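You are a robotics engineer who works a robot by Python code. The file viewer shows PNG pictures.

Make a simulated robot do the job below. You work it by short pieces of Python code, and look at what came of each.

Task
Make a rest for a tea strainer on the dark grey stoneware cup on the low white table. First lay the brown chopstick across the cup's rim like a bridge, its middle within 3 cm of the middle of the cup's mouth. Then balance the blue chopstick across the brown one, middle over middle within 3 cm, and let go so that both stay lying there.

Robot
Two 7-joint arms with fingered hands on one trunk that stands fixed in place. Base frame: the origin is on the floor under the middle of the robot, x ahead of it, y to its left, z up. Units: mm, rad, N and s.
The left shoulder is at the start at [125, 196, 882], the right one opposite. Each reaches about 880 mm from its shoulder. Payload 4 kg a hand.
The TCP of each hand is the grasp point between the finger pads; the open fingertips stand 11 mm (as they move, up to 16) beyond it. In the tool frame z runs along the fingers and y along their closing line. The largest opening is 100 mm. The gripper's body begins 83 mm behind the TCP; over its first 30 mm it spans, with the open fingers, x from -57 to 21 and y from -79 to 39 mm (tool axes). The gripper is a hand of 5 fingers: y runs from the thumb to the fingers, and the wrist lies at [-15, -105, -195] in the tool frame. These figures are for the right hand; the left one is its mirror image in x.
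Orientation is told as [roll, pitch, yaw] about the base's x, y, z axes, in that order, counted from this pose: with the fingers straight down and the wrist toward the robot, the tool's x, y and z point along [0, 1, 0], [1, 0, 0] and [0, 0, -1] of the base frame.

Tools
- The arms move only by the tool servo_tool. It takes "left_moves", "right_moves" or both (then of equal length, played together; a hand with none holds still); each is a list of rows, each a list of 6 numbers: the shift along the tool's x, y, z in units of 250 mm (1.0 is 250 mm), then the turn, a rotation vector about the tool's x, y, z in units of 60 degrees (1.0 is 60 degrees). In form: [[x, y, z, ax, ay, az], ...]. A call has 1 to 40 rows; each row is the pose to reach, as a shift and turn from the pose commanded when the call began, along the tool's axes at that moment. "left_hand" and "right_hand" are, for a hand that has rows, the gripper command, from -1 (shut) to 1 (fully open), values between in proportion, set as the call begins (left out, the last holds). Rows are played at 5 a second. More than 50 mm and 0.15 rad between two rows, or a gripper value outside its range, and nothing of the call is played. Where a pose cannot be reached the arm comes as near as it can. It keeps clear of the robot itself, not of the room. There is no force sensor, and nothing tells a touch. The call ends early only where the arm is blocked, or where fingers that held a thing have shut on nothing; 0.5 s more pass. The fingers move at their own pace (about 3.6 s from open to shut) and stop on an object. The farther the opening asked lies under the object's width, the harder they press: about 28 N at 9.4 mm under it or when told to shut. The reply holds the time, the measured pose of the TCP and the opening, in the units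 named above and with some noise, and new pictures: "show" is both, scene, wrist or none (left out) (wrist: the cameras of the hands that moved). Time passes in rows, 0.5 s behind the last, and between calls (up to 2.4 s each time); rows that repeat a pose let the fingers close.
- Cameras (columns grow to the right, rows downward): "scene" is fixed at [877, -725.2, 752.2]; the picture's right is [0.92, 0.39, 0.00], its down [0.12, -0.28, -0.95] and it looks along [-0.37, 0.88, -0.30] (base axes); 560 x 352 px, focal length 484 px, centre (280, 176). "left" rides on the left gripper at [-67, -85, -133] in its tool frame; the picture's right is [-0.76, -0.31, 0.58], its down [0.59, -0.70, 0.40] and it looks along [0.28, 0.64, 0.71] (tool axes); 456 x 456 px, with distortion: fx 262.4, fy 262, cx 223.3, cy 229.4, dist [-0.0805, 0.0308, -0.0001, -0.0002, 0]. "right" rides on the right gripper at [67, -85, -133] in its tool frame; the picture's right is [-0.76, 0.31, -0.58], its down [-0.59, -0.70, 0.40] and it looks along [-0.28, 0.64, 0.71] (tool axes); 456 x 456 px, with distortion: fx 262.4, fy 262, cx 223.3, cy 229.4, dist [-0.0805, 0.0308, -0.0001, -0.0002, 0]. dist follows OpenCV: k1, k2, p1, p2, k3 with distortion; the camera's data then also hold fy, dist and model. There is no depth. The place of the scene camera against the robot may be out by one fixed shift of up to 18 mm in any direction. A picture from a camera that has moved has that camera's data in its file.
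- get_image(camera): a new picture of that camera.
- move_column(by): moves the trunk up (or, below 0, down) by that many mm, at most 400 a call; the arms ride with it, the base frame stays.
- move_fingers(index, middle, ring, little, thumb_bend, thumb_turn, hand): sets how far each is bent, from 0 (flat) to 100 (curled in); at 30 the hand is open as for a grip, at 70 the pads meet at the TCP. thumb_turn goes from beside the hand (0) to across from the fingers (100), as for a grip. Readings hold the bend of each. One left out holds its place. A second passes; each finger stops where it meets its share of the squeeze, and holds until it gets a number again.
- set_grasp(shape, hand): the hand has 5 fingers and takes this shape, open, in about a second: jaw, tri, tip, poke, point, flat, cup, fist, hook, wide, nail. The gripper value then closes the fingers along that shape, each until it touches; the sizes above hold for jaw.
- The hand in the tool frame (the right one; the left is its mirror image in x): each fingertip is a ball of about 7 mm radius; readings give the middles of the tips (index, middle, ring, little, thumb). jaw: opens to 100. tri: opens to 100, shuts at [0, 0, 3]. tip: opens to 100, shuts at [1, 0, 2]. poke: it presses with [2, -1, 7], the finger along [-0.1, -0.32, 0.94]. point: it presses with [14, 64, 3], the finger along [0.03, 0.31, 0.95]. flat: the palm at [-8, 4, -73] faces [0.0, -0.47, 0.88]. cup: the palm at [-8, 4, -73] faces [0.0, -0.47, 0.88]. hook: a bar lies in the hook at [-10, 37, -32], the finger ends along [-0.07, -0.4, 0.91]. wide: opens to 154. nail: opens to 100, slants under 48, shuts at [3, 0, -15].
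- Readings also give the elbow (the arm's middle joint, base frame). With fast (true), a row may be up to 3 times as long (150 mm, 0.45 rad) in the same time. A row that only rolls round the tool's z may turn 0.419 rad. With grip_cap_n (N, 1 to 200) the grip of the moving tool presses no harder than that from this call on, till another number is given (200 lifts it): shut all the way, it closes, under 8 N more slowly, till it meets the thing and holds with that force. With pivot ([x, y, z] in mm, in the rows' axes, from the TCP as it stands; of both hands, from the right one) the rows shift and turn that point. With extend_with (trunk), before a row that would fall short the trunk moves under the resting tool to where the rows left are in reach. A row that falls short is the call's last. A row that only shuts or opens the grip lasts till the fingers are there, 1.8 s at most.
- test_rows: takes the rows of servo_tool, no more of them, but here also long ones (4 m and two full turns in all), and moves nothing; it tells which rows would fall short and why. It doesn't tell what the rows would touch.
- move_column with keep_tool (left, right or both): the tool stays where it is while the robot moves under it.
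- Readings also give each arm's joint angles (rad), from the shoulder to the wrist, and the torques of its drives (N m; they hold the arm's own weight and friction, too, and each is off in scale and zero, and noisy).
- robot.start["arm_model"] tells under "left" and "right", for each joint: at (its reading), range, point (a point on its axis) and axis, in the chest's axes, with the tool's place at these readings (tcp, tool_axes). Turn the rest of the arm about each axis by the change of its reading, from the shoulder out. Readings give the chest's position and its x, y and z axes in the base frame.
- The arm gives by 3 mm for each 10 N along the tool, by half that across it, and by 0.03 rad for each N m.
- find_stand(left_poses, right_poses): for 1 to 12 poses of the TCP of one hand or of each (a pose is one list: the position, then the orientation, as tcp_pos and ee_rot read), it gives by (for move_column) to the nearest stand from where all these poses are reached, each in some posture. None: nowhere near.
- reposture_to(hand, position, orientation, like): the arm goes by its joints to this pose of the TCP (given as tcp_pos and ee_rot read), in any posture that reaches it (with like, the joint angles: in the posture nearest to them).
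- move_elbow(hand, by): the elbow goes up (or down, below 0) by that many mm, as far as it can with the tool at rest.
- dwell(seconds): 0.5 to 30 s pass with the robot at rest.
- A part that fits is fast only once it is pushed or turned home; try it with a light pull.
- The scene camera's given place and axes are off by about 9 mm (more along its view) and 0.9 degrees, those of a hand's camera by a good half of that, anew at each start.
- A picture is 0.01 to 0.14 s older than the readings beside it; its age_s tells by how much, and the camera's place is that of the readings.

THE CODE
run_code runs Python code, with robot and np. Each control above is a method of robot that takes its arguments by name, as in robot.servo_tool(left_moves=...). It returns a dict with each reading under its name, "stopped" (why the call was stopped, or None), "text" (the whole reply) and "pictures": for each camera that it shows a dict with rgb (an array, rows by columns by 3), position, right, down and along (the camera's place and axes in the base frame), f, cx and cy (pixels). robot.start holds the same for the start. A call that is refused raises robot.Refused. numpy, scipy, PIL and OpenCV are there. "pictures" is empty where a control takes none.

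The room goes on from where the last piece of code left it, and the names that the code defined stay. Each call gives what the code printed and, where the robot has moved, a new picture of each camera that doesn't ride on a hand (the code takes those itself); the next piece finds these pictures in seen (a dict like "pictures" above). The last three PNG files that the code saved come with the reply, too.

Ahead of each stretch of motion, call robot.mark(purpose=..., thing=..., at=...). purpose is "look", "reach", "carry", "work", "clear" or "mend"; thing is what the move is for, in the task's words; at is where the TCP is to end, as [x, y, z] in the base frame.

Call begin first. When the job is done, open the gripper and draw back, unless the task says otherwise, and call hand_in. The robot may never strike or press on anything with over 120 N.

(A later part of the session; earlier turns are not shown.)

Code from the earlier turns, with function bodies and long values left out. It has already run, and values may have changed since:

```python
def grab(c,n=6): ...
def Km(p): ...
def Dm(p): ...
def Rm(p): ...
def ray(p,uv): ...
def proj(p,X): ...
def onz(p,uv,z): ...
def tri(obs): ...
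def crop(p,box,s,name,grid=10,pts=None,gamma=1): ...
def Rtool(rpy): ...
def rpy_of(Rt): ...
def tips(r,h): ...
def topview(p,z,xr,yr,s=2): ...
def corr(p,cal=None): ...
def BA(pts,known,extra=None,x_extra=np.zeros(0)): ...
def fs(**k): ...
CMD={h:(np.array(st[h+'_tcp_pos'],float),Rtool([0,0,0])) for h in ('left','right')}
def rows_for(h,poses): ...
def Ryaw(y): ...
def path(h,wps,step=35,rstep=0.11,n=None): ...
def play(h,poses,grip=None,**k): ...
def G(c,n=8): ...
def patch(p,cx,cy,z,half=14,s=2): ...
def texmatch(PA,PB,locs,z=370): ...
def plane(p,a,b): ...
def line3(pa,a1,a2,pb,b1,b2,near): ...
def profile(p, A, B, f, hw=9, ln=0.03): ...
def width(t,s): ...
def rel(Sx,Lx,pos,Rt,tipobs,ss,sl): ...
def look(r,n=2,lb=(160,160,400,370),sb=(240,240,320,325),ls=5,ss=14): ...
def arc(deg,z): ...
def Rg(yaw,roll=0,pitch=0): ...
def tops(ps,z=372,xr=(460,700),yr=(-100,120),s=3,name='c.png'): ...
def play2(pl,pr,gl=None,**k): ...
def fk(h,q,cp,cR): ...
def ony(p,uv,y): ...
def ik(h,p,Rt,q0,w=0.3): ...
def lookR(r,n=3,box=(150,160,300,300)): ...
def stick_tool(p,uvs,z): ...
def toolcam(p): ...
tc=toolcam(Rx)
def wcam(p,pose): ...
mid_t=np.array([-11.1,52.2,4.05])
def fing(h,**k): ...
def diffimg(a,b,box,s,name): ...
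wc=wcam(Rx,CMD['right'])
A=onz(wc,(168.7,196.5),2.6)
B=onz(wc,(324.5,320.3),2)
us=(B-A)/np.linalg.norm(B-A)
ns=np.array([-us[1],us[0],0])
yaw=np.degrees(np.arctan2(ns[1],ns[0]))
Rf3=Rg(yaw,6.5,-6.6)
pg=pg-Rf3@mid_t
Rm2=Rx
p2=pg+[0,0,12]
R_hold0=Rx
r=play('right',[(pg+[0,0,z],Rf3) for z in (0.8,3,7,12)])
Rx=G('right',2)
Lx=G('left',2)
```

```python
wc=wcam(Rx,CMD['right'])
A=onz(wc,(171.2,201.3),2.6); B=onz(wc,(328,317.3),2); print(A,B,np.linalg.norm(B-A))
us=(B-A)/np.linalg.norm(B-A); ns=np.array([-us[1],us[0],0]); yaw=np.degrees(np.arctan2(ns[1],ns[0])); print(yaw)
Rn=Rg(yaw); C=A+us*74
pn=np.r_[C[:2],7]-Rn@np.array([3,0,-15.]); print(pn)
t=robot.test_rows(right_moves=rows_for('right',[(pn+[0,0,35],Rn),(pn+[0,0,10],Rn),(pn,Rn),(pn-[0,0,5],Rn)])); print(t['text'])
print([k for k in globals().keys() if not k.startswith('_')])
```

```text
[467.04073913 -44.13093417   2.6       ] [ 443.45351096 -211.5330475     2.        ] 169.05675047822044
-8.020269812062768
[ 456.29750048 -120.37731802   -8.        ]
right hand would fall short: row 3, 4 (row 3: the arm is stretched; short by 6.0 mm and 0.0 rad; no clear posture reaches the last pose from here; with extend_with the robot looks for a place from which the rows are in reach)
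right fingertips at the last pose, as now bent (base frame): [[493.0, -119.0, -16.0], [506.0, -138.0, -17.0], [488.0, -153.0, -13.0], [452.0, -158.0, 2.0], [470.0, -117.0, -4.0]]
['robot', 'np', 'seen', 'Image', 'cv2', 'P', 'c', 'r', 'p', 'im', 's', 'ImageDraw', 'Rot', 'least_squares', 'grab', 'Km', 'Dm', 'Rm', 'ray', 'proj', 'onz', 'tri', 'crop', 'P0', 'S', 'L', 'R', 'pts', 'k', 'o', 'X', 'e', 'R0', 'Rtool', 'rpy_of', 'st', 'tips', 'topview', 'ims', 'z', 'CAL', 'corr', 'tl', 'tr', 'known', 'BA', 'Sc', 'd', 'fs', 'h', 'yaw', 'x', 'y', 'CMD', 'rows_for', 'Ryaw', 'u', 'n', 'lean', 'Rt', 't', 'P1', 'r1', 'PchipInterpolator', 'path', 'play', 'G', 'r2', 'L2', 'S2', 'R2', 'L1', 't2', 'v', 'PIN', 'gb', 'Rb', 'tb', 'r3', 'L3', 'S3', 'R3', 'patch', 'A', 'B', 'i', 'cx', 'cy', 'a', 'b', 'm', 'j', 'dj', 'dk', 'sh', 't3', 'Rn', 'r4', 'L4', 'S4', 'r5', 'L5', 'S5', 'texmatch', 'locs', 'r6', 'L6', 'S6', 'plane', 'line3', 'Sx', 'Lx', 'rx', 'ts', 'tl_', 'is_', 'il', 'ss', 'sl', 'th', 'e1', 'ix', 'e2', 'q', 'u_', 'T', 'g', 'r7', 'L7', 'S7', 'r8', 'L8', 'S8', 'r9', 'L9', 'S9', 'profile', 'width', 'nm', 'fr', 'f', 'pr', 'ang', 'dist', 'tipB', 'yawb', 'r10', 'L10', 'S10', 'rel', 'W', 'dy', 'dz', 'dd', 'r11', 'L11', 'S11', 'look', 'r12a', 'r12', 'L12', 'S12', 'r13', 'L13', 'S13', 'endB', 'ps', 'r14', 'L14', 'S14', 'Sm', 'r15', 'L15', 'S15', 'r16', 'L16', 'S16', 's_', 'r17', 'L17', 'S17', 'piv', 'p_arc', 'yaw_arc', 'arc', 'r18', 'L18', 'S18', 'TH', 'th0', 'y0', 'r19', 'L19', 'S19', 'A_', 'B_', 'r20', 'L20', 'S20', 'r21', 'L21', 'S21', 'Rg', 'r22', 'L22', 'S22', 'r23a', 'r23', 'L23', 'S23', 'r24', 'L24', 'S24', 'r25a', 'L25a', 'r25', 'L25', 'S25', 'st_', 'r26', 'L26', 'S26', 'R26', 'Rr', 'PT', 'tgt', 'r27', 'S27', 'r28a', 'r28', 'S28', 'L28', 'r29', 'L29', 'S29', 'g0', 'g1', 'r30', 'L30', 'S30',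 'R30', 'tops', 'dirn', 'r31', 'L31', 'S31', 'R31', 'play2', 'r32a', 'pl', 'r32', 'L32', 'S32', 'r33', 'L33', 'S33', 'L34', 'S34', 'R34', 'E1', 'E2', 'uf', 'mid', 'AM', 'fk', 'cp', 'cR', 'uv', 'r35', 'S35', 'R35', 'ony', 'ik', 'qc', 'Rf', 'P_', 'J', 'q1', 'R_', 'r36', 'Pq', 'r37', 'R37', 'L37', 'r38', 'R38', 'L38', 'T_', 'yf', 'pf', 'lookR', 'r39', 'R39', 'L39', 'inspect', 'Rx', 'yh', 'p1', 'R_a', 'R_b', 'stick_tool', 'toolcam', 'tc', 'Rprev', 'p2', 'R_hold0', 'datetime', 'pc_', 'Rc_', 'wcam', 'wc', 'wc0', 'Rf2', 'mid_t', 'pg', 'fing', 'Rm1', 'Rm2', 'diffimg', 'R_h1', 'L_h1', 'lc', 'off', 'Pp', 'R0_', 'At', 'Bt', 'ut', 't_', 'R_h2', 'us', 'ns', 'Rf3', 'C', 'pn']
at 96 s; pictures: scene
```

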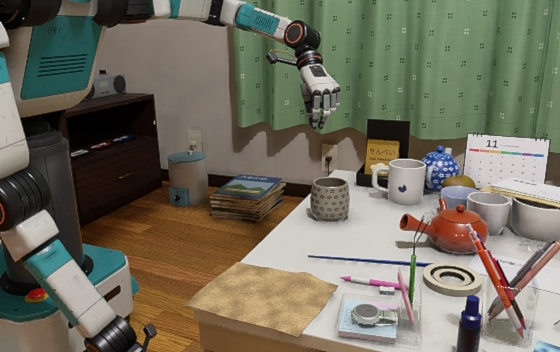

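```python
for k in ['r1','r2','r3','r4','r5','r6','r7','r8','r9','r10','r11','r12a','r12','r13','r14','r15','r16','r17','r18','r19','r20','r21','r22','r23a','r23','r24','r25a','r25','r31','r32a','r32','r33']:
    q=globals()[k]
    try:
        ft=np.array(q['left_fingertips']); T=tips(q,'left')
        print(k,q['t'],q['left_shape'],'gap',q['left_finger_gap'],'tcp',q['left_tcp_pos'],q['left_ee_rot'],'idx',ft[0].tolist(),'mid',ft[1].tolist(),'th',ft[4].tolist(),'z',T[[0,1,4],2].round(1).tolist(),'tau1',q['left_joint torques'][0],q['stopped'])
    except Exception as e: print(k,e)
```

```text
r1 1.3 jaw gap 99.7 tcp [583.0, 224.9, 556.1] [0.0, 0.001, 0.001] idx [-6.0, 55.4, -0.2] mid [11.2, 56.5, 3.7] th [0.4, -58.0, 2.7] z [556.2, 552.3, 553.5] tau1 7.86 None
r2 4.9 nail gap 19.8 tcp [609.7, -44.4, 471.9] [0.002, -0.001, 0.418] idx [-3.7, 17.2, -14.0] mid [8.5, -10.9, -31.5] th [-3.0, -18.4, -14.8] z [485.9, 503.4, 486.7] tau1 9.7 None
r3 7.0 nail gap 16.5 tcp [615.8, -103.7, 379.4] [-0.005, -0.001, 0.489] idx [-3.0, 16.0, -14.8] mid [7.4, -11.9, -32.4] th [-2.1, -15.6, -14.6] z [394.2, 411.8, 394.0] tau1 10.93 None
r4 7.9 nail gap 16.5 tcp [615.6, -104.7, 364.3] [-0.005, -0.001, 0.489] idx [-3.0, 16.0, -14.8] mid [7.4, -11.9, -32.4] th [-2.1, -15.6, -14.6] z [379.1, 396.7, 378.9] tau1 11.11 None
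r5 9.6 nail gap 0.0 tcp [615.6, -104.6, 364.5] [-0.005, -0.001, 0.489] idx [-4.8, 3.7, -18.0] mid [8.4, -15.5, -39.0] th [-3.0, -9.4, -15.6] z [382.5, 403.4, 380.1] tau1 10.41 None
r6 11.5 nail gap 11.5 tcp [615.6, -104.1, 363.3] [-0.003, -0.001, 0.489] idx [-4.0, 10.5, -18.1] mid [8.8, -14.5, -37.2] th [-2.9, -14.7, -17.6] z [381.4, 400.5, 380.9] tau1 11.2 None
r7 12.8 nail gap 0.0 tcp [614.5, -103.5, 363.7] [-0.005, -0.001, 0.489] idx [-5.3, 5.3, -18.0] mid [8.8, -14.5, -37.2] th [-2.8, -8.4, -16.0] z [381.7, 400.8, 379.7] tau1 10.79 None
r8 13.9 nail gap 0.0 tcp [614.5, -102.8, 384.0] [-0.003, -0.001, 0.489] idx [-4.8, 3.9, -18.8] mid [8.1, -16.0, -47.2] th [-2.4, -8.8, -14.7] z [402.8, 431.2, 398.7] tau1 11.19 None
r9 14.9 nail gap 0.0 tcp [614.6, -104.4, 401.9] [-0.005, -0.001, 0.489] idx [-5.2, 3.9, -17.2] mid [8.5, -15.7, -45.1] th [-3.6, -8.2, -16.8] z [419.1, 446.9, 418.7] tau1 11.34 None
r10 16.7 tri gap 65.7 tcp [622.0, -97.4, 395.1] [-0.003, -0.001, 0.502] idx [-9.0, 35.6, 4.0] mid [8.8, 36.7, 3.6] th [-0.1, -38.5, 2.6] z [391.2, 391.5, 392.5] tau1 11.64 None
r11 18.6 tri gap 9.7 tcp [622.7, -98.5, 384.8] [-0.003, -0.003, 0.502] idx [-9.1, 12.9, 3.9] mid [8.9, 12.5, 4.4] th [-0.1, -12.8, 3.7] z [381.0, 380.4, 381.1] tau1 11.48 None
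r12a 19.7 tri gap 12.7 tcp [620.6, -98.4, 382.6] [-0.005, -0.003, 0.502] idx [-8.9, 13.0, 2.5] mid [9.1, 12.6, 3.9] th [0.8, -14.2, 3.3] z [380.2, 378.7, 379.3] tau1 9.91 None
r12 21.4 tri gap 6.3 tcp [621.0, -98.6, 382.2] [-0.003, -0.003, 0.502] idx [-8.9, 13.0, 2.5] mid [9.3, 5.7, 2.6] th [-1.1, -6.6, 1.7] z [379.8, 379.6, 380.5] tau1 10.08 None
r13 22.8 tri gap 0.6 tcp [623.0, -98.0, 399.0] [-0.003, -0.003, 0.502] idx [-9.0, 11.6, 3.4] mid [8.3, 5.1, 4.3] th [-1.0, -5.2, 2.9] z [395.7, 394.7, 396.1] tau1 11.56 stopped in row 3 (left hand): the held thing left the tool; the commanded pose is now the measured one
r14 24.6 tri gap 12.9 tcp [618.8, -93.0, 385.1] [-0.004, -0.002, 0.88] idx [-8.9, 14.8, 3.0] mid [9.0, 14.7, 3.6] th [0.0, -15.1, 2.6] z [382.2, 381.5, 382.5] tau1 11.9 None
r15 25.4 tri gap 0.1 tcp [616.7, -93.6, 384.9] [-0.003, 0.0, 0.878] idx [-9.0, 5.1, 1.5] mid [7.7, 7.6, 4.4] th [-0.5, -6.6, 4.2] z [383.4, 380.5, 380.7] tau1 11.52 None
r16 26.4 tri gap 0.1 tcp [618.4, -93.9, 396.3] [-0.003, 0.0, 0.878] idx [-9.6, 3.5, 1.6] mid [8.1, 3.6, 4.3] th [0.2, -3.7, 3.3] z [394.7, 392.0, 393.0] tau1 11.98 None
r17 27.9 tri gap 14.4 tcp [588.8, -78.4, 385.2] [0.005, 0.002, 1.021] idx [-9.2, 14.6, 4.1] mid [9.0, 13.9, 3.3] th [-0.3, -14.7, 3.4] z [381.0, 381.9, 381.8] tau1 11.92 None
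r18 29.5 tri gap 14.4 tcp [606.7, -54.9, 384.5] [0.004, 0.005, 0.743] idx [-9.2, 14.6, 4.1] mid [9.0, 13.9, 3.3] th [-0.3, -14.7, 3.4] z [380.3, 381.2, 381.2] tau1 12.47 None
r19 30.9 tri gap 14.4 tcp [619.2, -42.4, 382.4] [0.001, 0.003, 0.42] idx [-9.2, 14.6, 4.1] mid [9.0, 13.9, 3.3] th [-0.3, -14.7, 3.4] z [378.2, 379.1, 379.0] tau1 12.13 None
r20 31.8 tri gap 14.5 tcp [615.6, -47.5, 381.5] [0.052, 0.005, 0.236] idx [-9.2, 14.6, 4.1] mid [9.0, 13.9, 3.3] th [0.0, -13.0, 2.1] z [376.9, 378.6, 379.5] tau1 11.45 None
r21 33.5 tri gap 0.1 tcp [614.0, -46.6, 382.5] [0.049, 0.002, 0.239] idx [-8.0, 6.0, 0.8] mid [10.0, 3.1, 3.9] th [-0.2, -5.0, 1.9] z [381.3, 379.1, 380.6] tau1 11.05 None
r22 34.8 tri gap 10.9 tcp [613.5, -45.9, 382.6] [0.084, 0.038, 0.381] idx [-9.1, 11.8, 3.2] mid [8.2, 11.9, 4.5] th [0.5, -12.9, 3.2] z [378.2, 378.4, 379.9] tau1 10.93 None
r23a 35.6 tri gap 9.0 tcp [612.6, -45.4, 383.1] [0.084, 0.037, 0.377] idx [-9.1, 11.8, 3.2] mid [9.3, 9.8, 3.0] th [0.2, -9.2, 1.5] z [378.7, 380.5, 382.0] tau1 12.66 None
r23 36.5 tri gap 8.4 tcp [613.1, -45.3, 383.0] [0.084, 0.037, 0.377] idx [-9.1, 9.4, 1.7] mid [8.3, 7.5, 3.8] th [1.0, -7.2, 2.3] z [380.2, 379.6, 381.1] tau1 12.3 None
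r24 37.4 tri gap 2.4 tcp [614.5, -46.0, 391.7] [0.084, 0.037, 0.377] idx [-10.2, 8.3, 3.0] mid [9.1, 8.0, 4.4] th [-0.8, -8.0, 3.2] z [387.6, 387.8, 388.7] tau1 12.31 None
r25a 38.9 tri gap 12.4 tcp [613.9, -47.9, 381.6] [0.045, 0.007, 0.396] idx [-9.4, 12.6, 4.0] mid [8.7, 12.5, 3.8] th [-0.7, -13.8, 3.1] z [377.1, 378.1, 378.6] tau1 11.24 None
r25 40.0 tri gap 0.3 tcp [614.1, -47.5, 381.8] [0.045, 0.007, 0.396] idx [-7.2, 3.4, 1.4] mid [7.7, 5.1, 3.8] th [0.3, -6.5, 1.5] z [380.1, 378.3, 380.4] tau1 11.46 None
r31 53.0 tri gap 0.2 tcp [542.2, 25.1, 384.1] [0.064, 0.0, 0.995] idx [-8.2, 2.9, 1.1] mid [8.5, 2.9, 3.0] th [0.2, -5.8, 2.6] z [382.5, 381.6, 381.5] tau1 9.96 None
r32a 54.1 tri gap 0.2 tcp [537.0, 29.0, 390.4] [0.065, 0.002, 0.995] idx [-8.2, 2.9, 1.1] mid [8.5, 2.9, 3.0] th [0.2, -5.8, 2.6] z [388.8, 388.0, 387.8] tau1 11.64 None
r32 55.5 tri gap 12.8 tcp [505.7, 56.3, 386.3] [0.038, 0.003, 0.874] idx [-9.1, 14.2, 3.8] mid [9.1, 12.5, 2.8] th [0.0, -14.5, 3.0] z [382.1, 383.8, 383.3] tau1 10.49 None
r33 56.8 tri gap 8.3 tcp [503.2, 55.9, 375.4] [0.039, 0.003, 0.931] idx [-8.0, 10.2, 2.7] mid [8.5, 9.1, 3.8] th [-0.2, -7.3, 0.8] z [372.4, 371.9, 374.6] tau1 10.48 None
at 96 s; pictures: none, as the robot has not moved
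```

```python
robot.mark(purpose="mend",thing="brown chopstick",at=[float(v) for v in pn+[0,0,18]])
r=play('right',path('right',[(np.array([435,-108,42.]),Rn)]))
r=robot.set_grasp(shape='nail',hand='right'); print(r['t'],r['right_fingertips'])
r=play('right',path('right',[(pn+[0,0,45],Rn)],n=12),grip=-0.70)
r=robot.move_column(by=-25); print(r['text'])
Rx=G('right',2); Lx=G('left',2)
crop(Rx,(130,160,340,400),5,'a.png',grid=10,gamma=.6,pts=proj(toolcam(Rx),r['right_fingertips']))
crop(Lx,(380,100,456,185),12,'b.png',grid=10,gamma=.5)
```

```text
t 99.4 stopped None pos [435.1, -108.1, 41.3] rot [-0.004, 0.005, -0.138] gap 10.8 
 tips [[6.0, 35.3, 3.1], [-11.0, 52.5, 3.5], [-28.3, 36.5, -0.8], [-37.9, 1.0, -14.4], [4.8, 14.3, -9.1]] bend [48.0, 34.0, 47.0, 75.0, 82.0, 100.0] 
 q [0.483, 0.222, -0.927, 0.941, 2.379, 0.611, -1.445] tau [5.6, -0.6, 1.88, 4.31, -0.63, 0.14, 0.0] elbow [180.2, -249.6, 479.5] chest [130.7, 0.6, 826.7]
100.3 [[-0.7, 55.0, -1.1], [-9.5, -9.1, -26.4], [-24.2, -14.6, -35.9], [-32.1, -16.0, -44.4], [0.1, -55.3, 3.6]]
t 103.1 stopped None pos [455.5, -121.6, 36.4] rot [-0.004, 0.003, -0.138] gap 14.0 
 tips [[4.0, 15.5, -14.2], [-8.5, -12.2, -31.8], [-22.8, -15.8, -41.1], [-32.1, -15.1, -49.0], [3.6, -14.9, -14.8]] bend [74.0, 91.0, 94.0, 96.0, 48.0, 100.0] 
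 q [0.534, 0.208, -0.918, 0.855, 2.382, 0.553, -1.435] tau [6.32, -0.65, 2.16, 4.6, -0.51, 0.13, -0.02] elbow [198.5, -241.3, 481.9] chest [130.7, 0.6, 826.7]
t: 104.1
left_tcp_pos: [519.9, 370.3, 503.7]
left_ee_rot: [0.0, 0.001, -0.786]
left_finger_gap: 9.3
left_shape: tri
left_bend: [66.0, 66.0, 94.0, 96.0, 67.0, 100.0]
left_fingertips: [[-9.5, 12.5, 3.3], [8.3, 11.5, 4.2], [23.0, -16.1, -41.0], [32.8, -16.0, -49.1], [-0.1, -11.8, 2.8]]
left_joint angles: [1.215, 1.656, -1.065, 2.014, 1.862, -0.667, -0.628]
left_joint torques: [5.63, 13.78, 4.63, 0.19, 0.54, 0.54, 0.07]
left_elbow: [169.0, 538.4, 806.8]
right_tcp_pos: [456.4, -119.7, 11.1]
right_ee_rot: [-0.004, 0.005, -0.138]
right_finger_gap: 14.0
right_shape: nail
right_bend: [74.0, 91.0, 94.0, 96.0, 48.0, 100.0]
right_fingertips: [[4.0, 15.5, -14.2], [-8.5, -12.2, -31.8], [-24.1, -15.8, -41.5], [-34.4, -16.2, -48.9], [3.6, -14.9, -14.8]]
right_joint angles: [0.475, 0.141, -0.665, 0.883, 2.274, 0.482, -1.588]
right_joint torques: [5.43, -1.06, 1.17, 4.78, -0.53, 0.06, -0.01]
right_elbow: [179.6, -227.0, 453.5]
trunk travel left (down, up): [-1.0, 746.0]
chest position: [141.7, -0.0, 803.7]
chest axes: [[0.8813, 0.0, -0.4725], [-0.0001, 1.0, -0.0003], [0.4725, 0.0003, 0.8813]]
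at 104 s; pictures: scene, a.png, b.png
```

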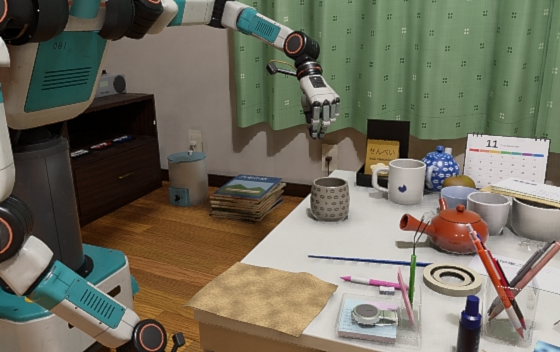

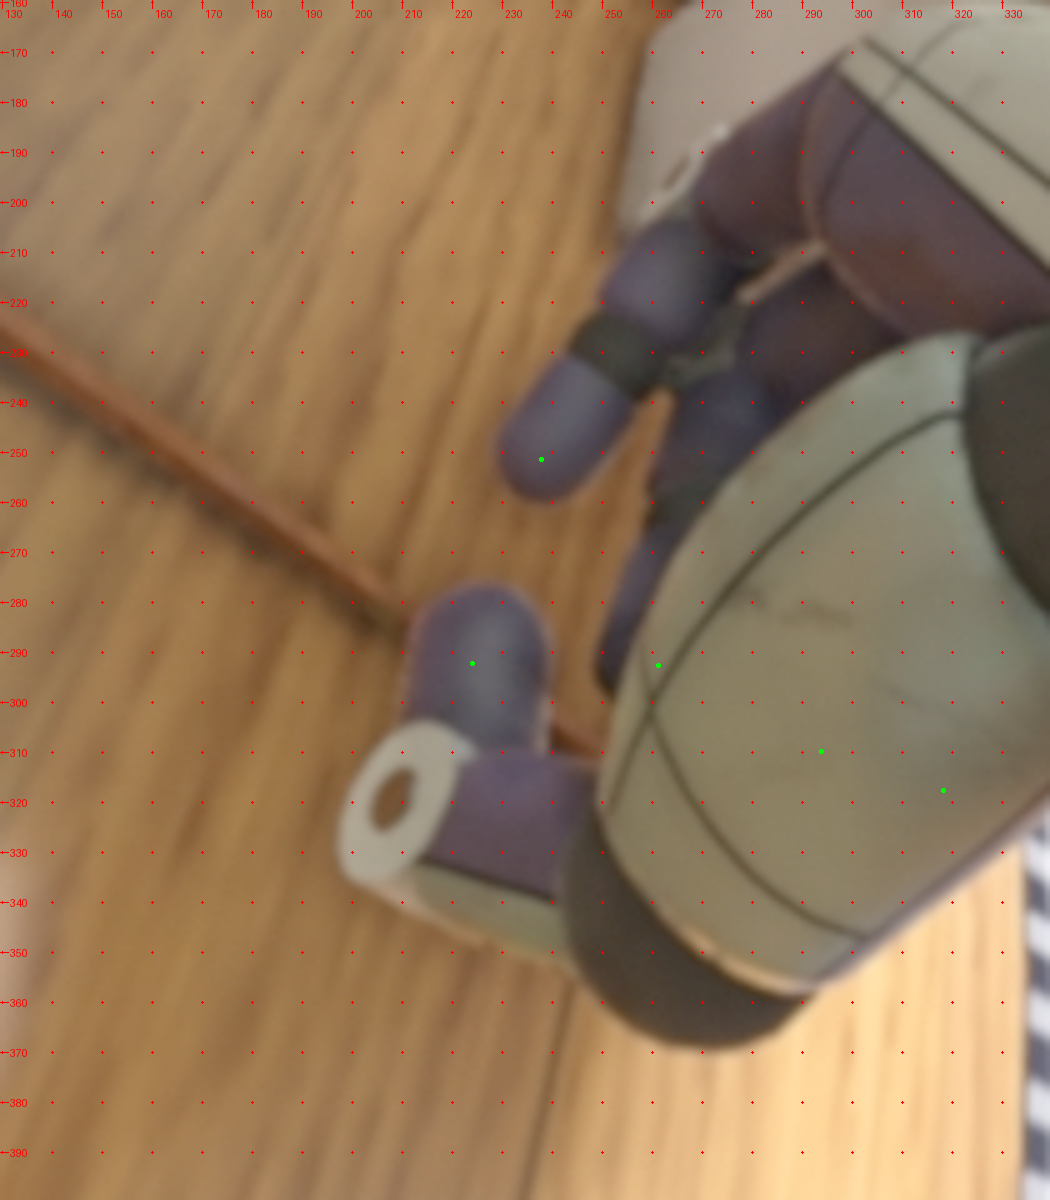

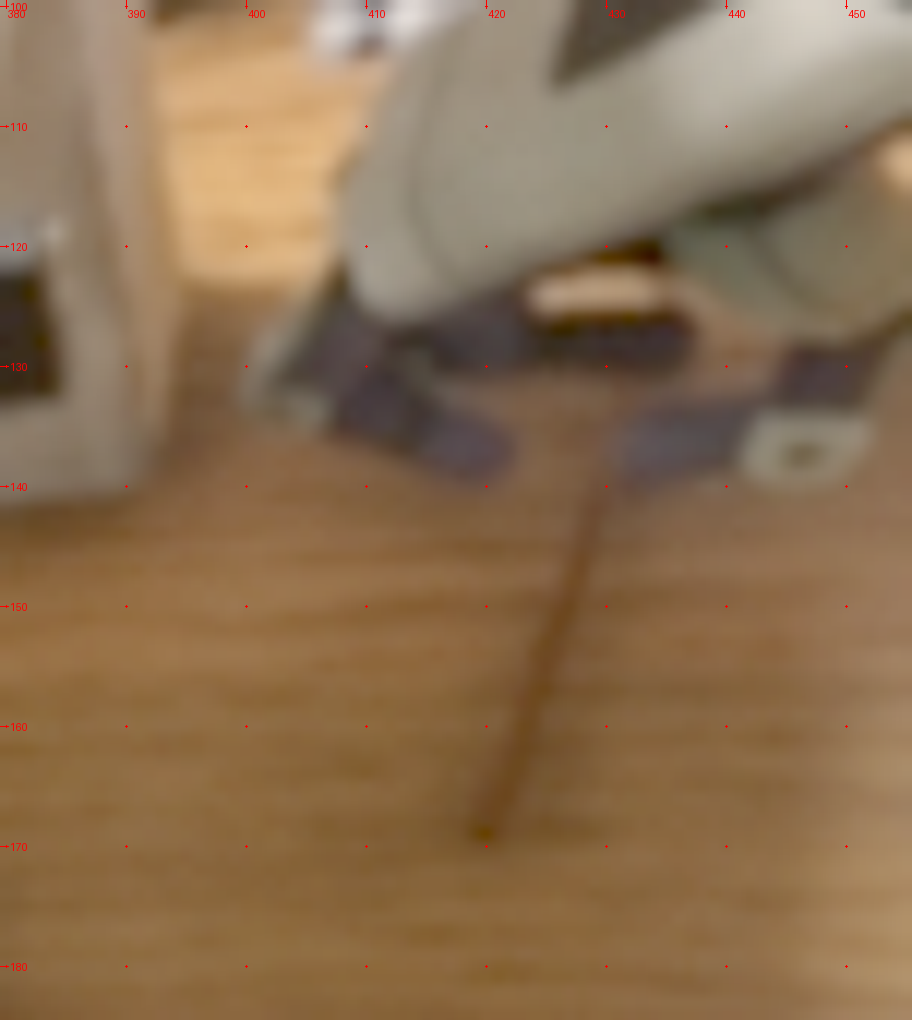

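```python
CMD['right']=(CMD['right'][0]-[0,0,25.7],CMD['right'][1]); CMD['left']=(CMD['left'][0]-[0,0,25.7],CMD['left'][1])
wc=wcam(Rx,CMD['right'])
for uv in [(132,227.5),(170,256),(208,284.5),(246,310)]:
    X=onz(wc,uv,2.4); print(X.round(1), round((X-A)@us,1), round((X-A)@ns,1))
print(proj(wc,[A,B]))
crop(Rx,(90,190,190,290),8,'a.png',grid=10,gamma=.6,pts=proj(wc,[A,A+us*20,A+us*40]))
pn=np.r_[C[:2],4]-Rn@np.array([3.8,0.3,-14.5]); print(pn)
print(robot.test_rows(right_moves=rows_for('right',[(pn+[0,0,5],Rn),(pn,Rn)]))['text'])
```

```text
[464.4 -57.2   2.4] 13.3 -0.8
[459.6 -85.3   2.4] 41.8 -1.7
[ 454.  -116.     2.4] 73.0 -2.8
[ 449.8 -149.6    2.4] 106.8 -2.4
[[113.89258488 212.90859664]
 [304.59846607 346.93068317]]
[ 455.88881611 -121.12763601  -10.5       ]
every row is in reach
right fingertips at the last pose, as now bent (base frame): [[471.0, -119.0, 4.0], [443.0, -128.0, 22.0], [437.0, -143.0, 31.0], [435.0, -152.0, 39.0], [441.0, -116.0, 5.0]]
at 104 s; pictures: scene, a.png
```

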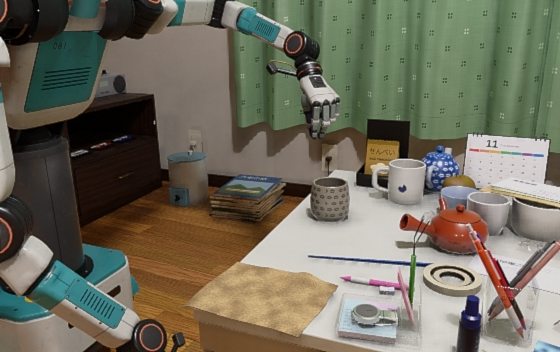

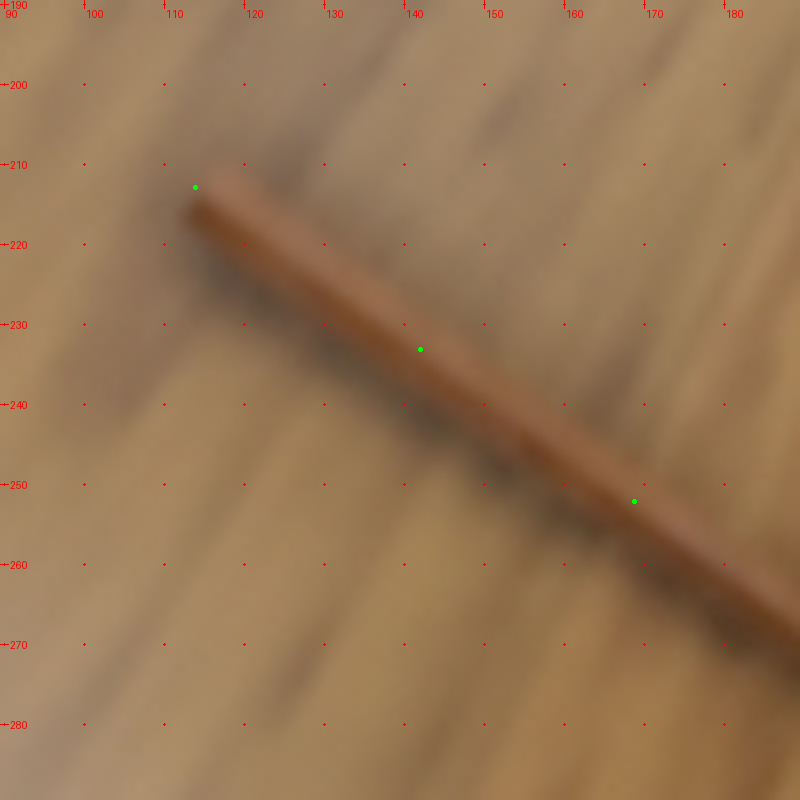

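```python
C=A+us*72-ns*1.3
pn=np.r_[C[:2],4]-Rn@np.array([3.8,0.3,-14.5])
robot.mark(purpose="mend",thing="brown chopstick",at=[float(v) for v in pn])
r=play('right',[(pn+[0,0,z],Rn) for z in (15,9,5,2,0)])
print(tips(r,'right')[[0,4]].round(1))
Rm2=G('right',1); crop(Rm2,(180,220,290,330),9,'c.png',grid=10,gamma=.6,pts=proj(tc,r['right_fingertips']))
r=play('right',[(pn,Rn)],grip=-1,grip_cap_n=5)
print(tips(r,'right')[[0,4]].round(1))
def lookN(r,n=2):
    Rx=G('right',n); Lx=G('left',n)
    crop(Rx,(100,170,340,370),5,'a.png',grid=10,gamma=.6,pts=proj(tc,np.array(r['right_fingertips'])[[0,4]]))
    crop(Lx,(380,100,456,185),12,'b.png',grid=10,gamma=.5)
    return Rx,Lx
Rx,Lx=lookN(r)
```

```text
t 105.7 stopped None pos [455.9, -119.4, -7.2] rot [-0.002, -0.002, -0.14] gap 15.1 
 tips [[3.6, 14.2, -15.8], [-8.5, -12.2, -31.8], [-24.1, -15.8, -41.5], [-34.4, -16.2, -48.9], [1.4, -14.8, -16.0]] bend [75.0, 91.0, 94.0, 96.0, 47.0, 100.0] 
 q [0.531, 0.086, -0.661, 0.698, 2.07, 0.421, -1.375] tau [3.33, -1.73, 0.54, 2.62, -0.17, -0.27, -0.01] elbow [199.9, -206.7, 449.3] chest [141.0, -0.1, 803.7]
[[ 470.4 -117.8    8.6]
 [ 441.4 -115.9    8.8]]
t 107.4 stopped None pos [457.8, -118.9, -8.7] rot [0.0, -0.004, -0.141] gap 1.2 
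 tips [[4.6, 6.7, -16.6], [-8.0, -15.0, -37.8], [-24.0, -18.0, -46.0], [-32.2, -16.6, -55.7], [1.9, -8.7, -16.7]] bend [78.0, 95.0, 97.0, 100.0, 47.0, 100.0] 
 q [0.538, 0.08, -0.665, 0.681, 2.046, 0.417, -1.346] tau [3.25, -1.63, 0.79, 2.97, -0.13, 0.04, -0.18] elbow [199.0, -205.8, 451.2] chest [141.2, -0.2, 803.6]
[[ 465.  -115.3    7.9]
 [ 449.4 -115.8    8. ]]
at 107 s; pictures: scene, c.png, a.png, b.png
```

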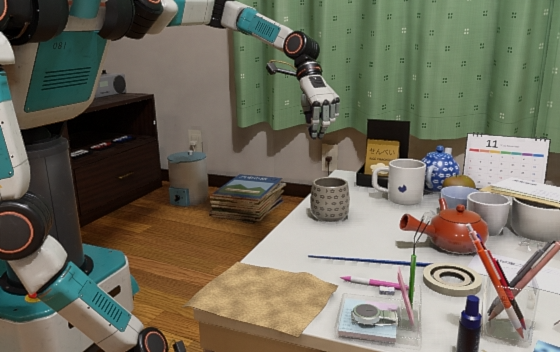

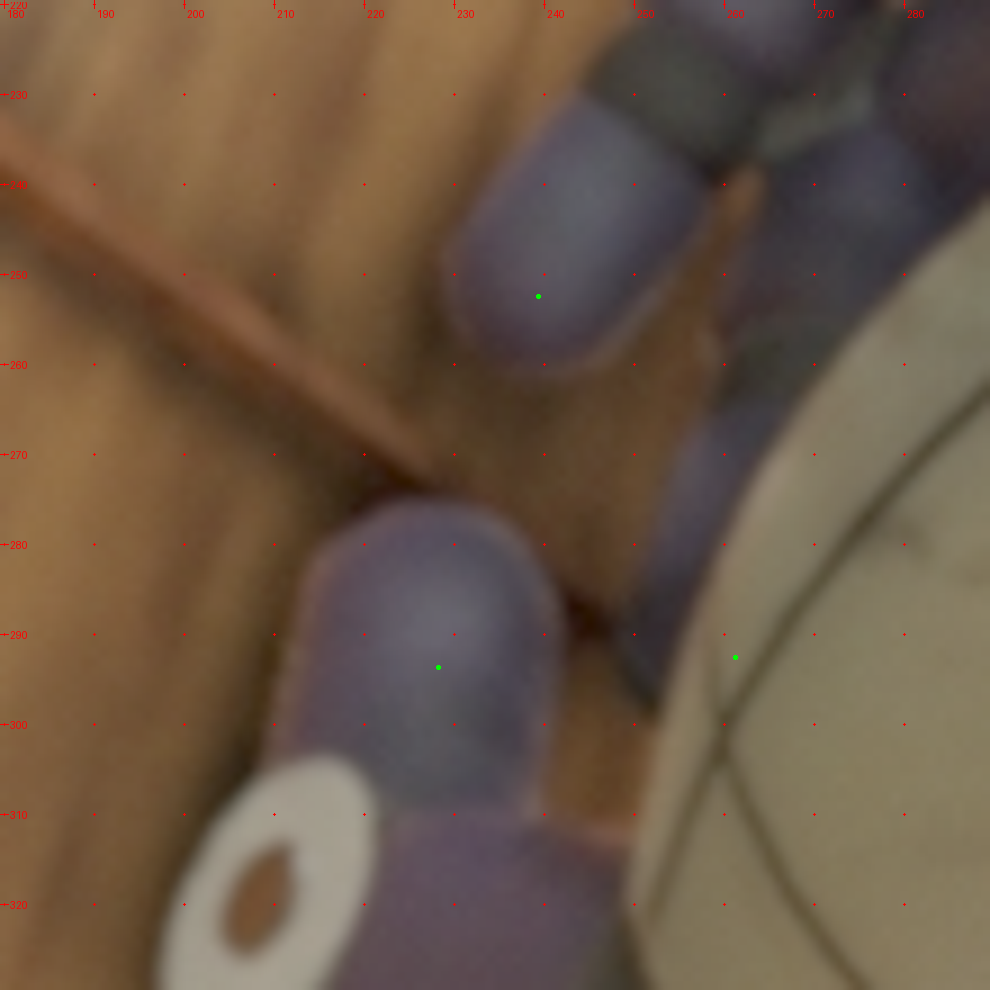

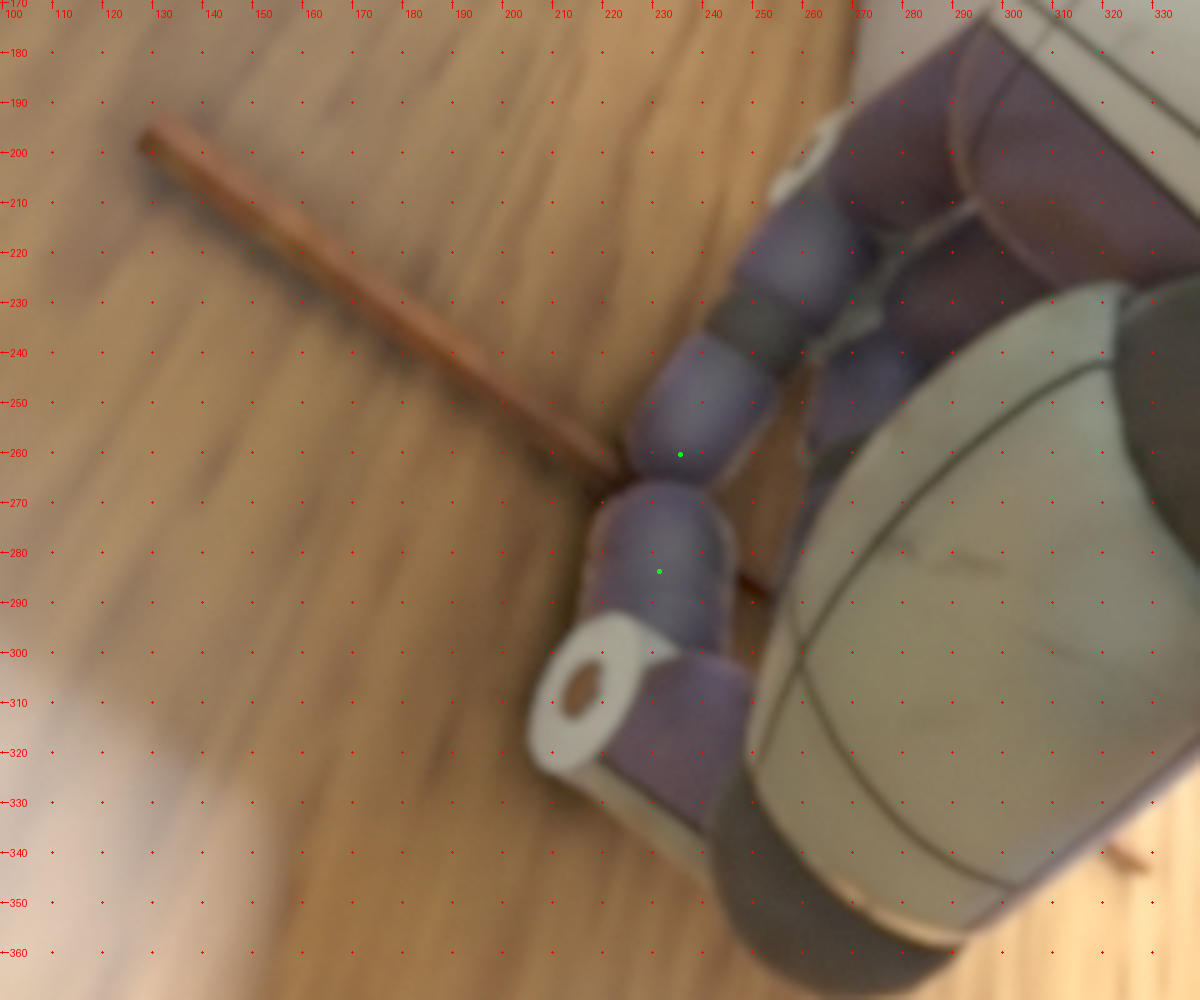

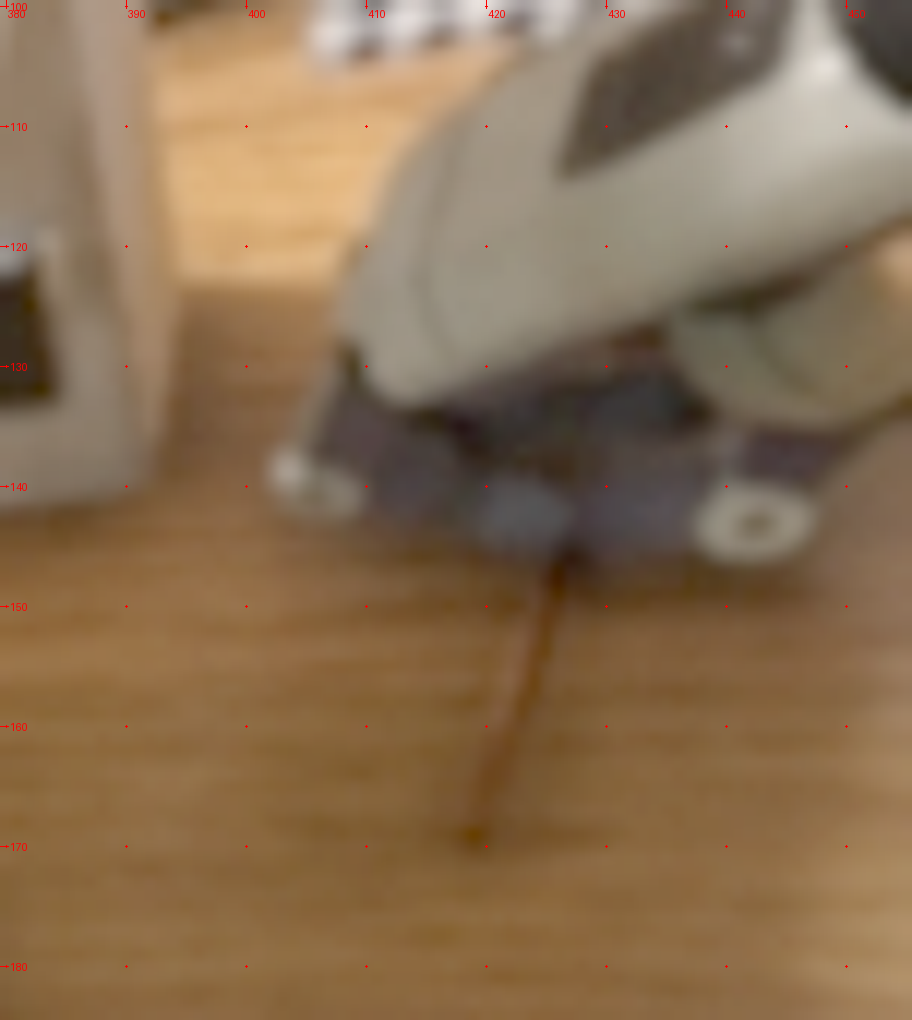

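```python
robot.mark(purpose="carry",thing="brown chopstick",at=[float(v) for v in pn+[0,0,24]])
R_hold0=Rx
r=play('right',[(pn+[0,0,z],Rn) for z in (8,16,24)])
Rx,Lx=lookN(r)
diffimg(R_hold0,Rx,(100,170,340,370),5,'c.png')
```

```text
t 108.4 stopped None pos [455.1, -117.8, 15.6] rot [-0.002, -0.001, -0.14] gap 0.1 
 tips [[4.4, 4.6, -17.0], [-8.0, -16.2, -46.2], [-23.0, -19.2, -51.8], [-32.0, -17.4, -60.0], [3.4, -8.1, -14.9]] bend [79.0, 100.0, 100.0, 100.0, 48.0, 100.0] 
 q [0.459, 0.141, -0.653, 0.909, 2.278, 0.489, -1.606] tau [5.06, -1.01, 1.26, 4.98, -0.51, 0.16, 0.01] elbow [171.1, -227.0, 450.3] chest [141.4, -0.3, 803.6]
at 108 s; pictures: scene, a.png, b.png, c.png
```

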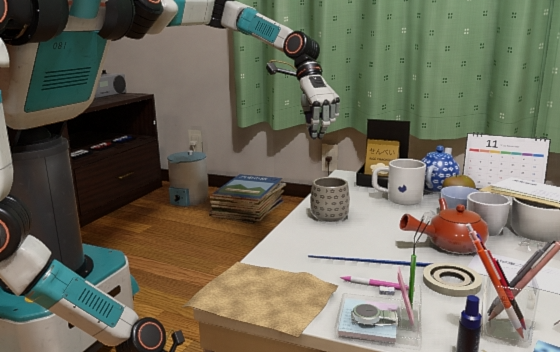

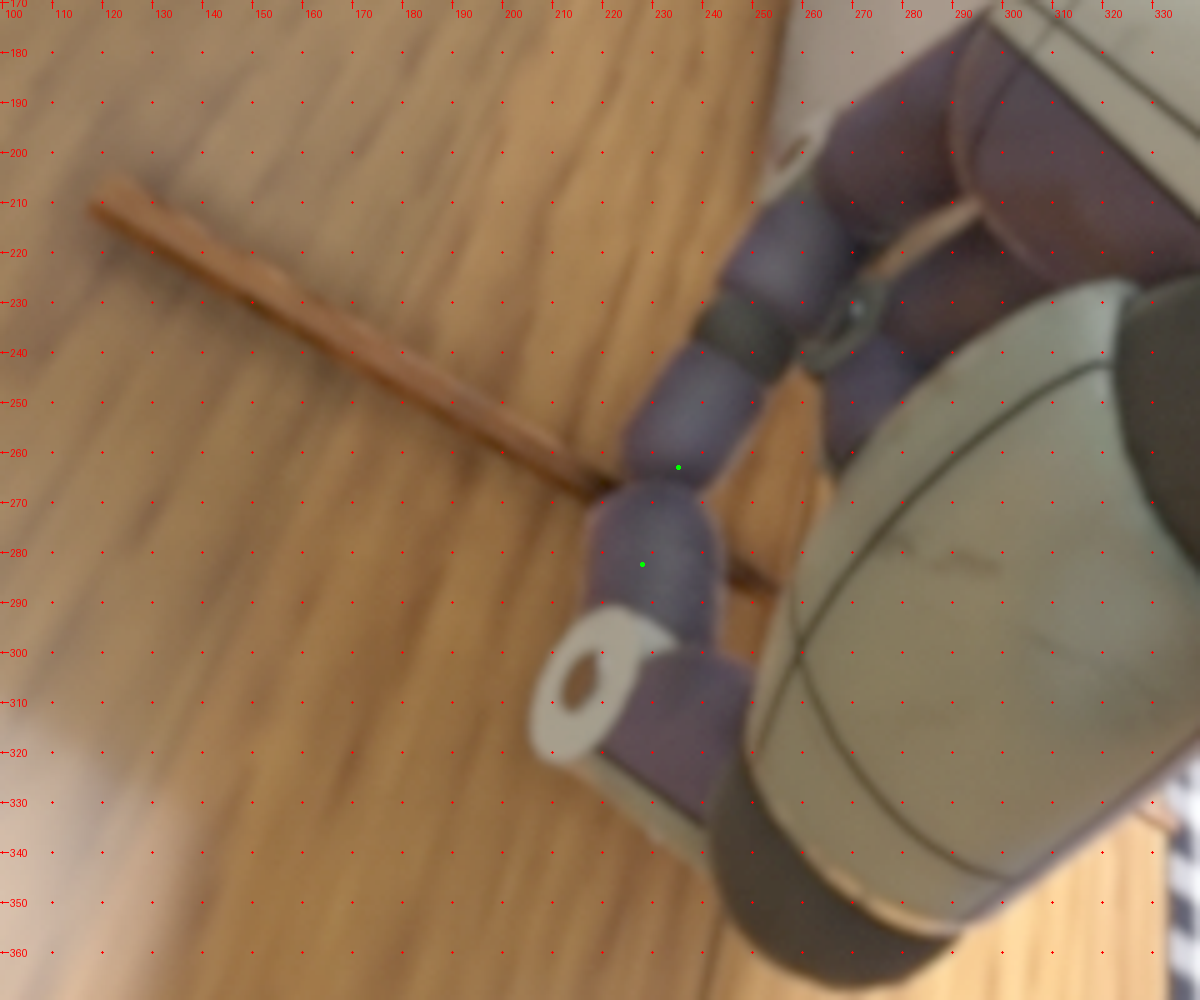

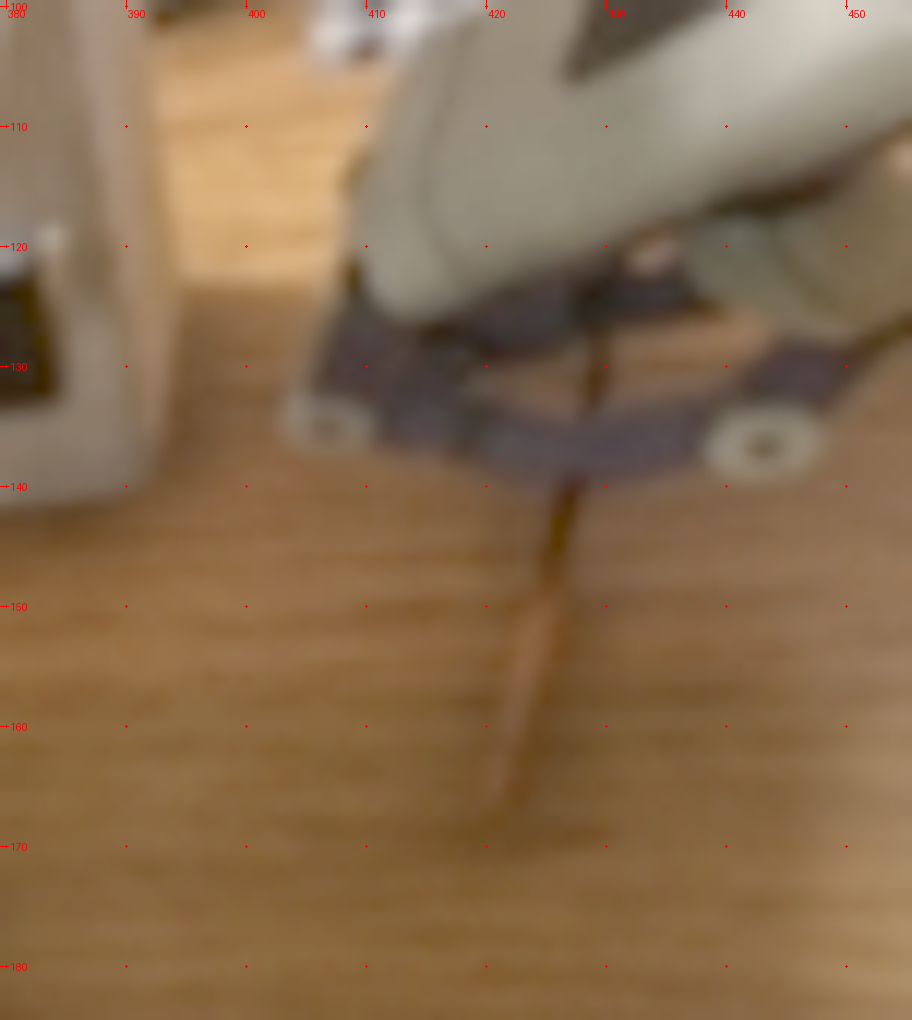

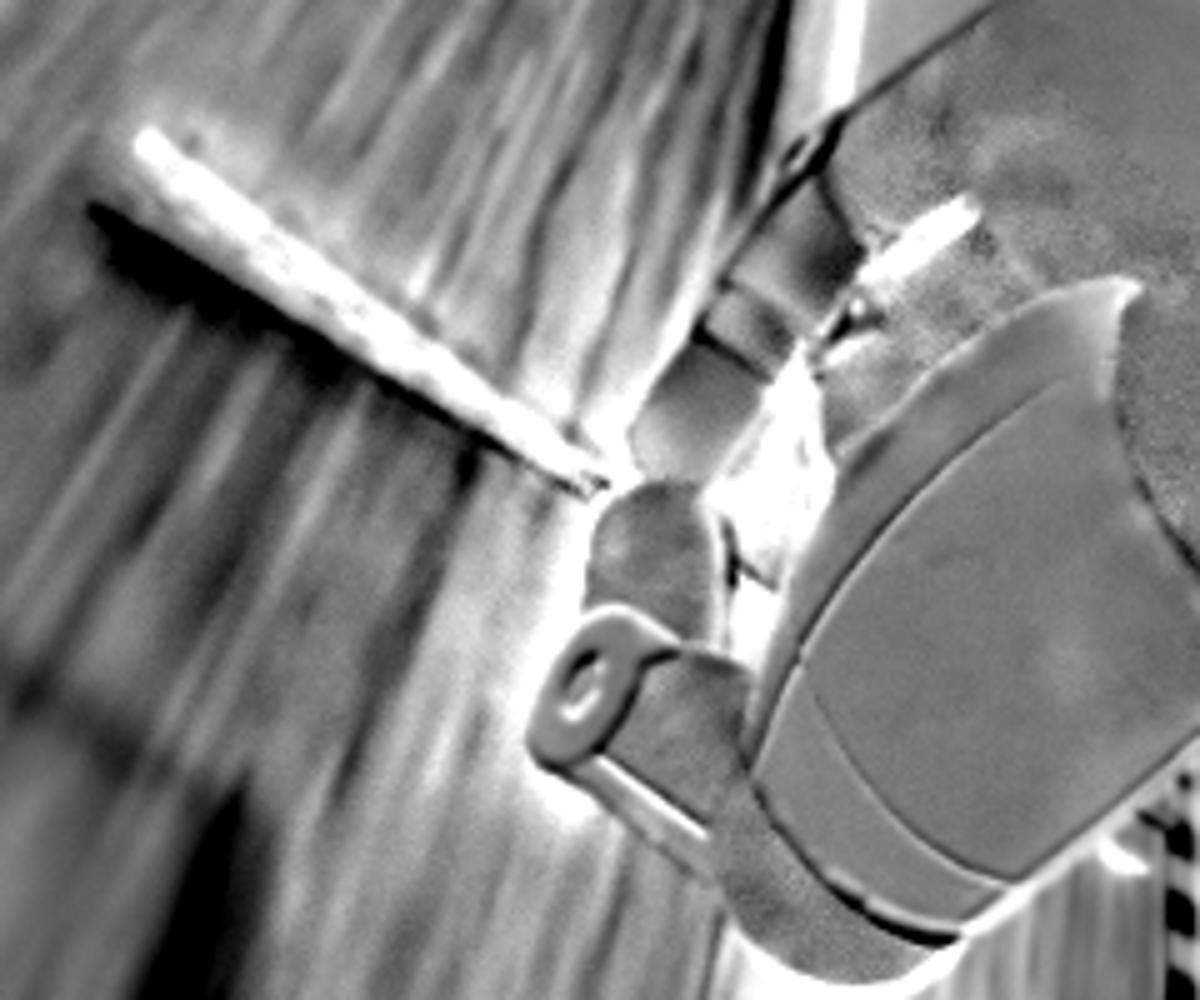

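```python
R_h2=Rx
r=robot.dwell(seconds=2); print(r['t'],r['right_fingertips'],r['right_bend'])
Rx,Lx=lookN(r)
diffimg(R_h2,Rx,(100,170,340,370),5,'c.png')
```

```text
110.4 [[4.4, 4.6, -17.0], [-7.9, -16.0, -47.2], [-23.0, -19.2, -51.8], [-31.8, -17.1, -61.3], [3.4, -8.1, -14.9]] [79.0, 100.0, 100.0, 100.0, 48.0, 100.0]
at 110 s; pictures: scene, a.png, b.png, c.png
```

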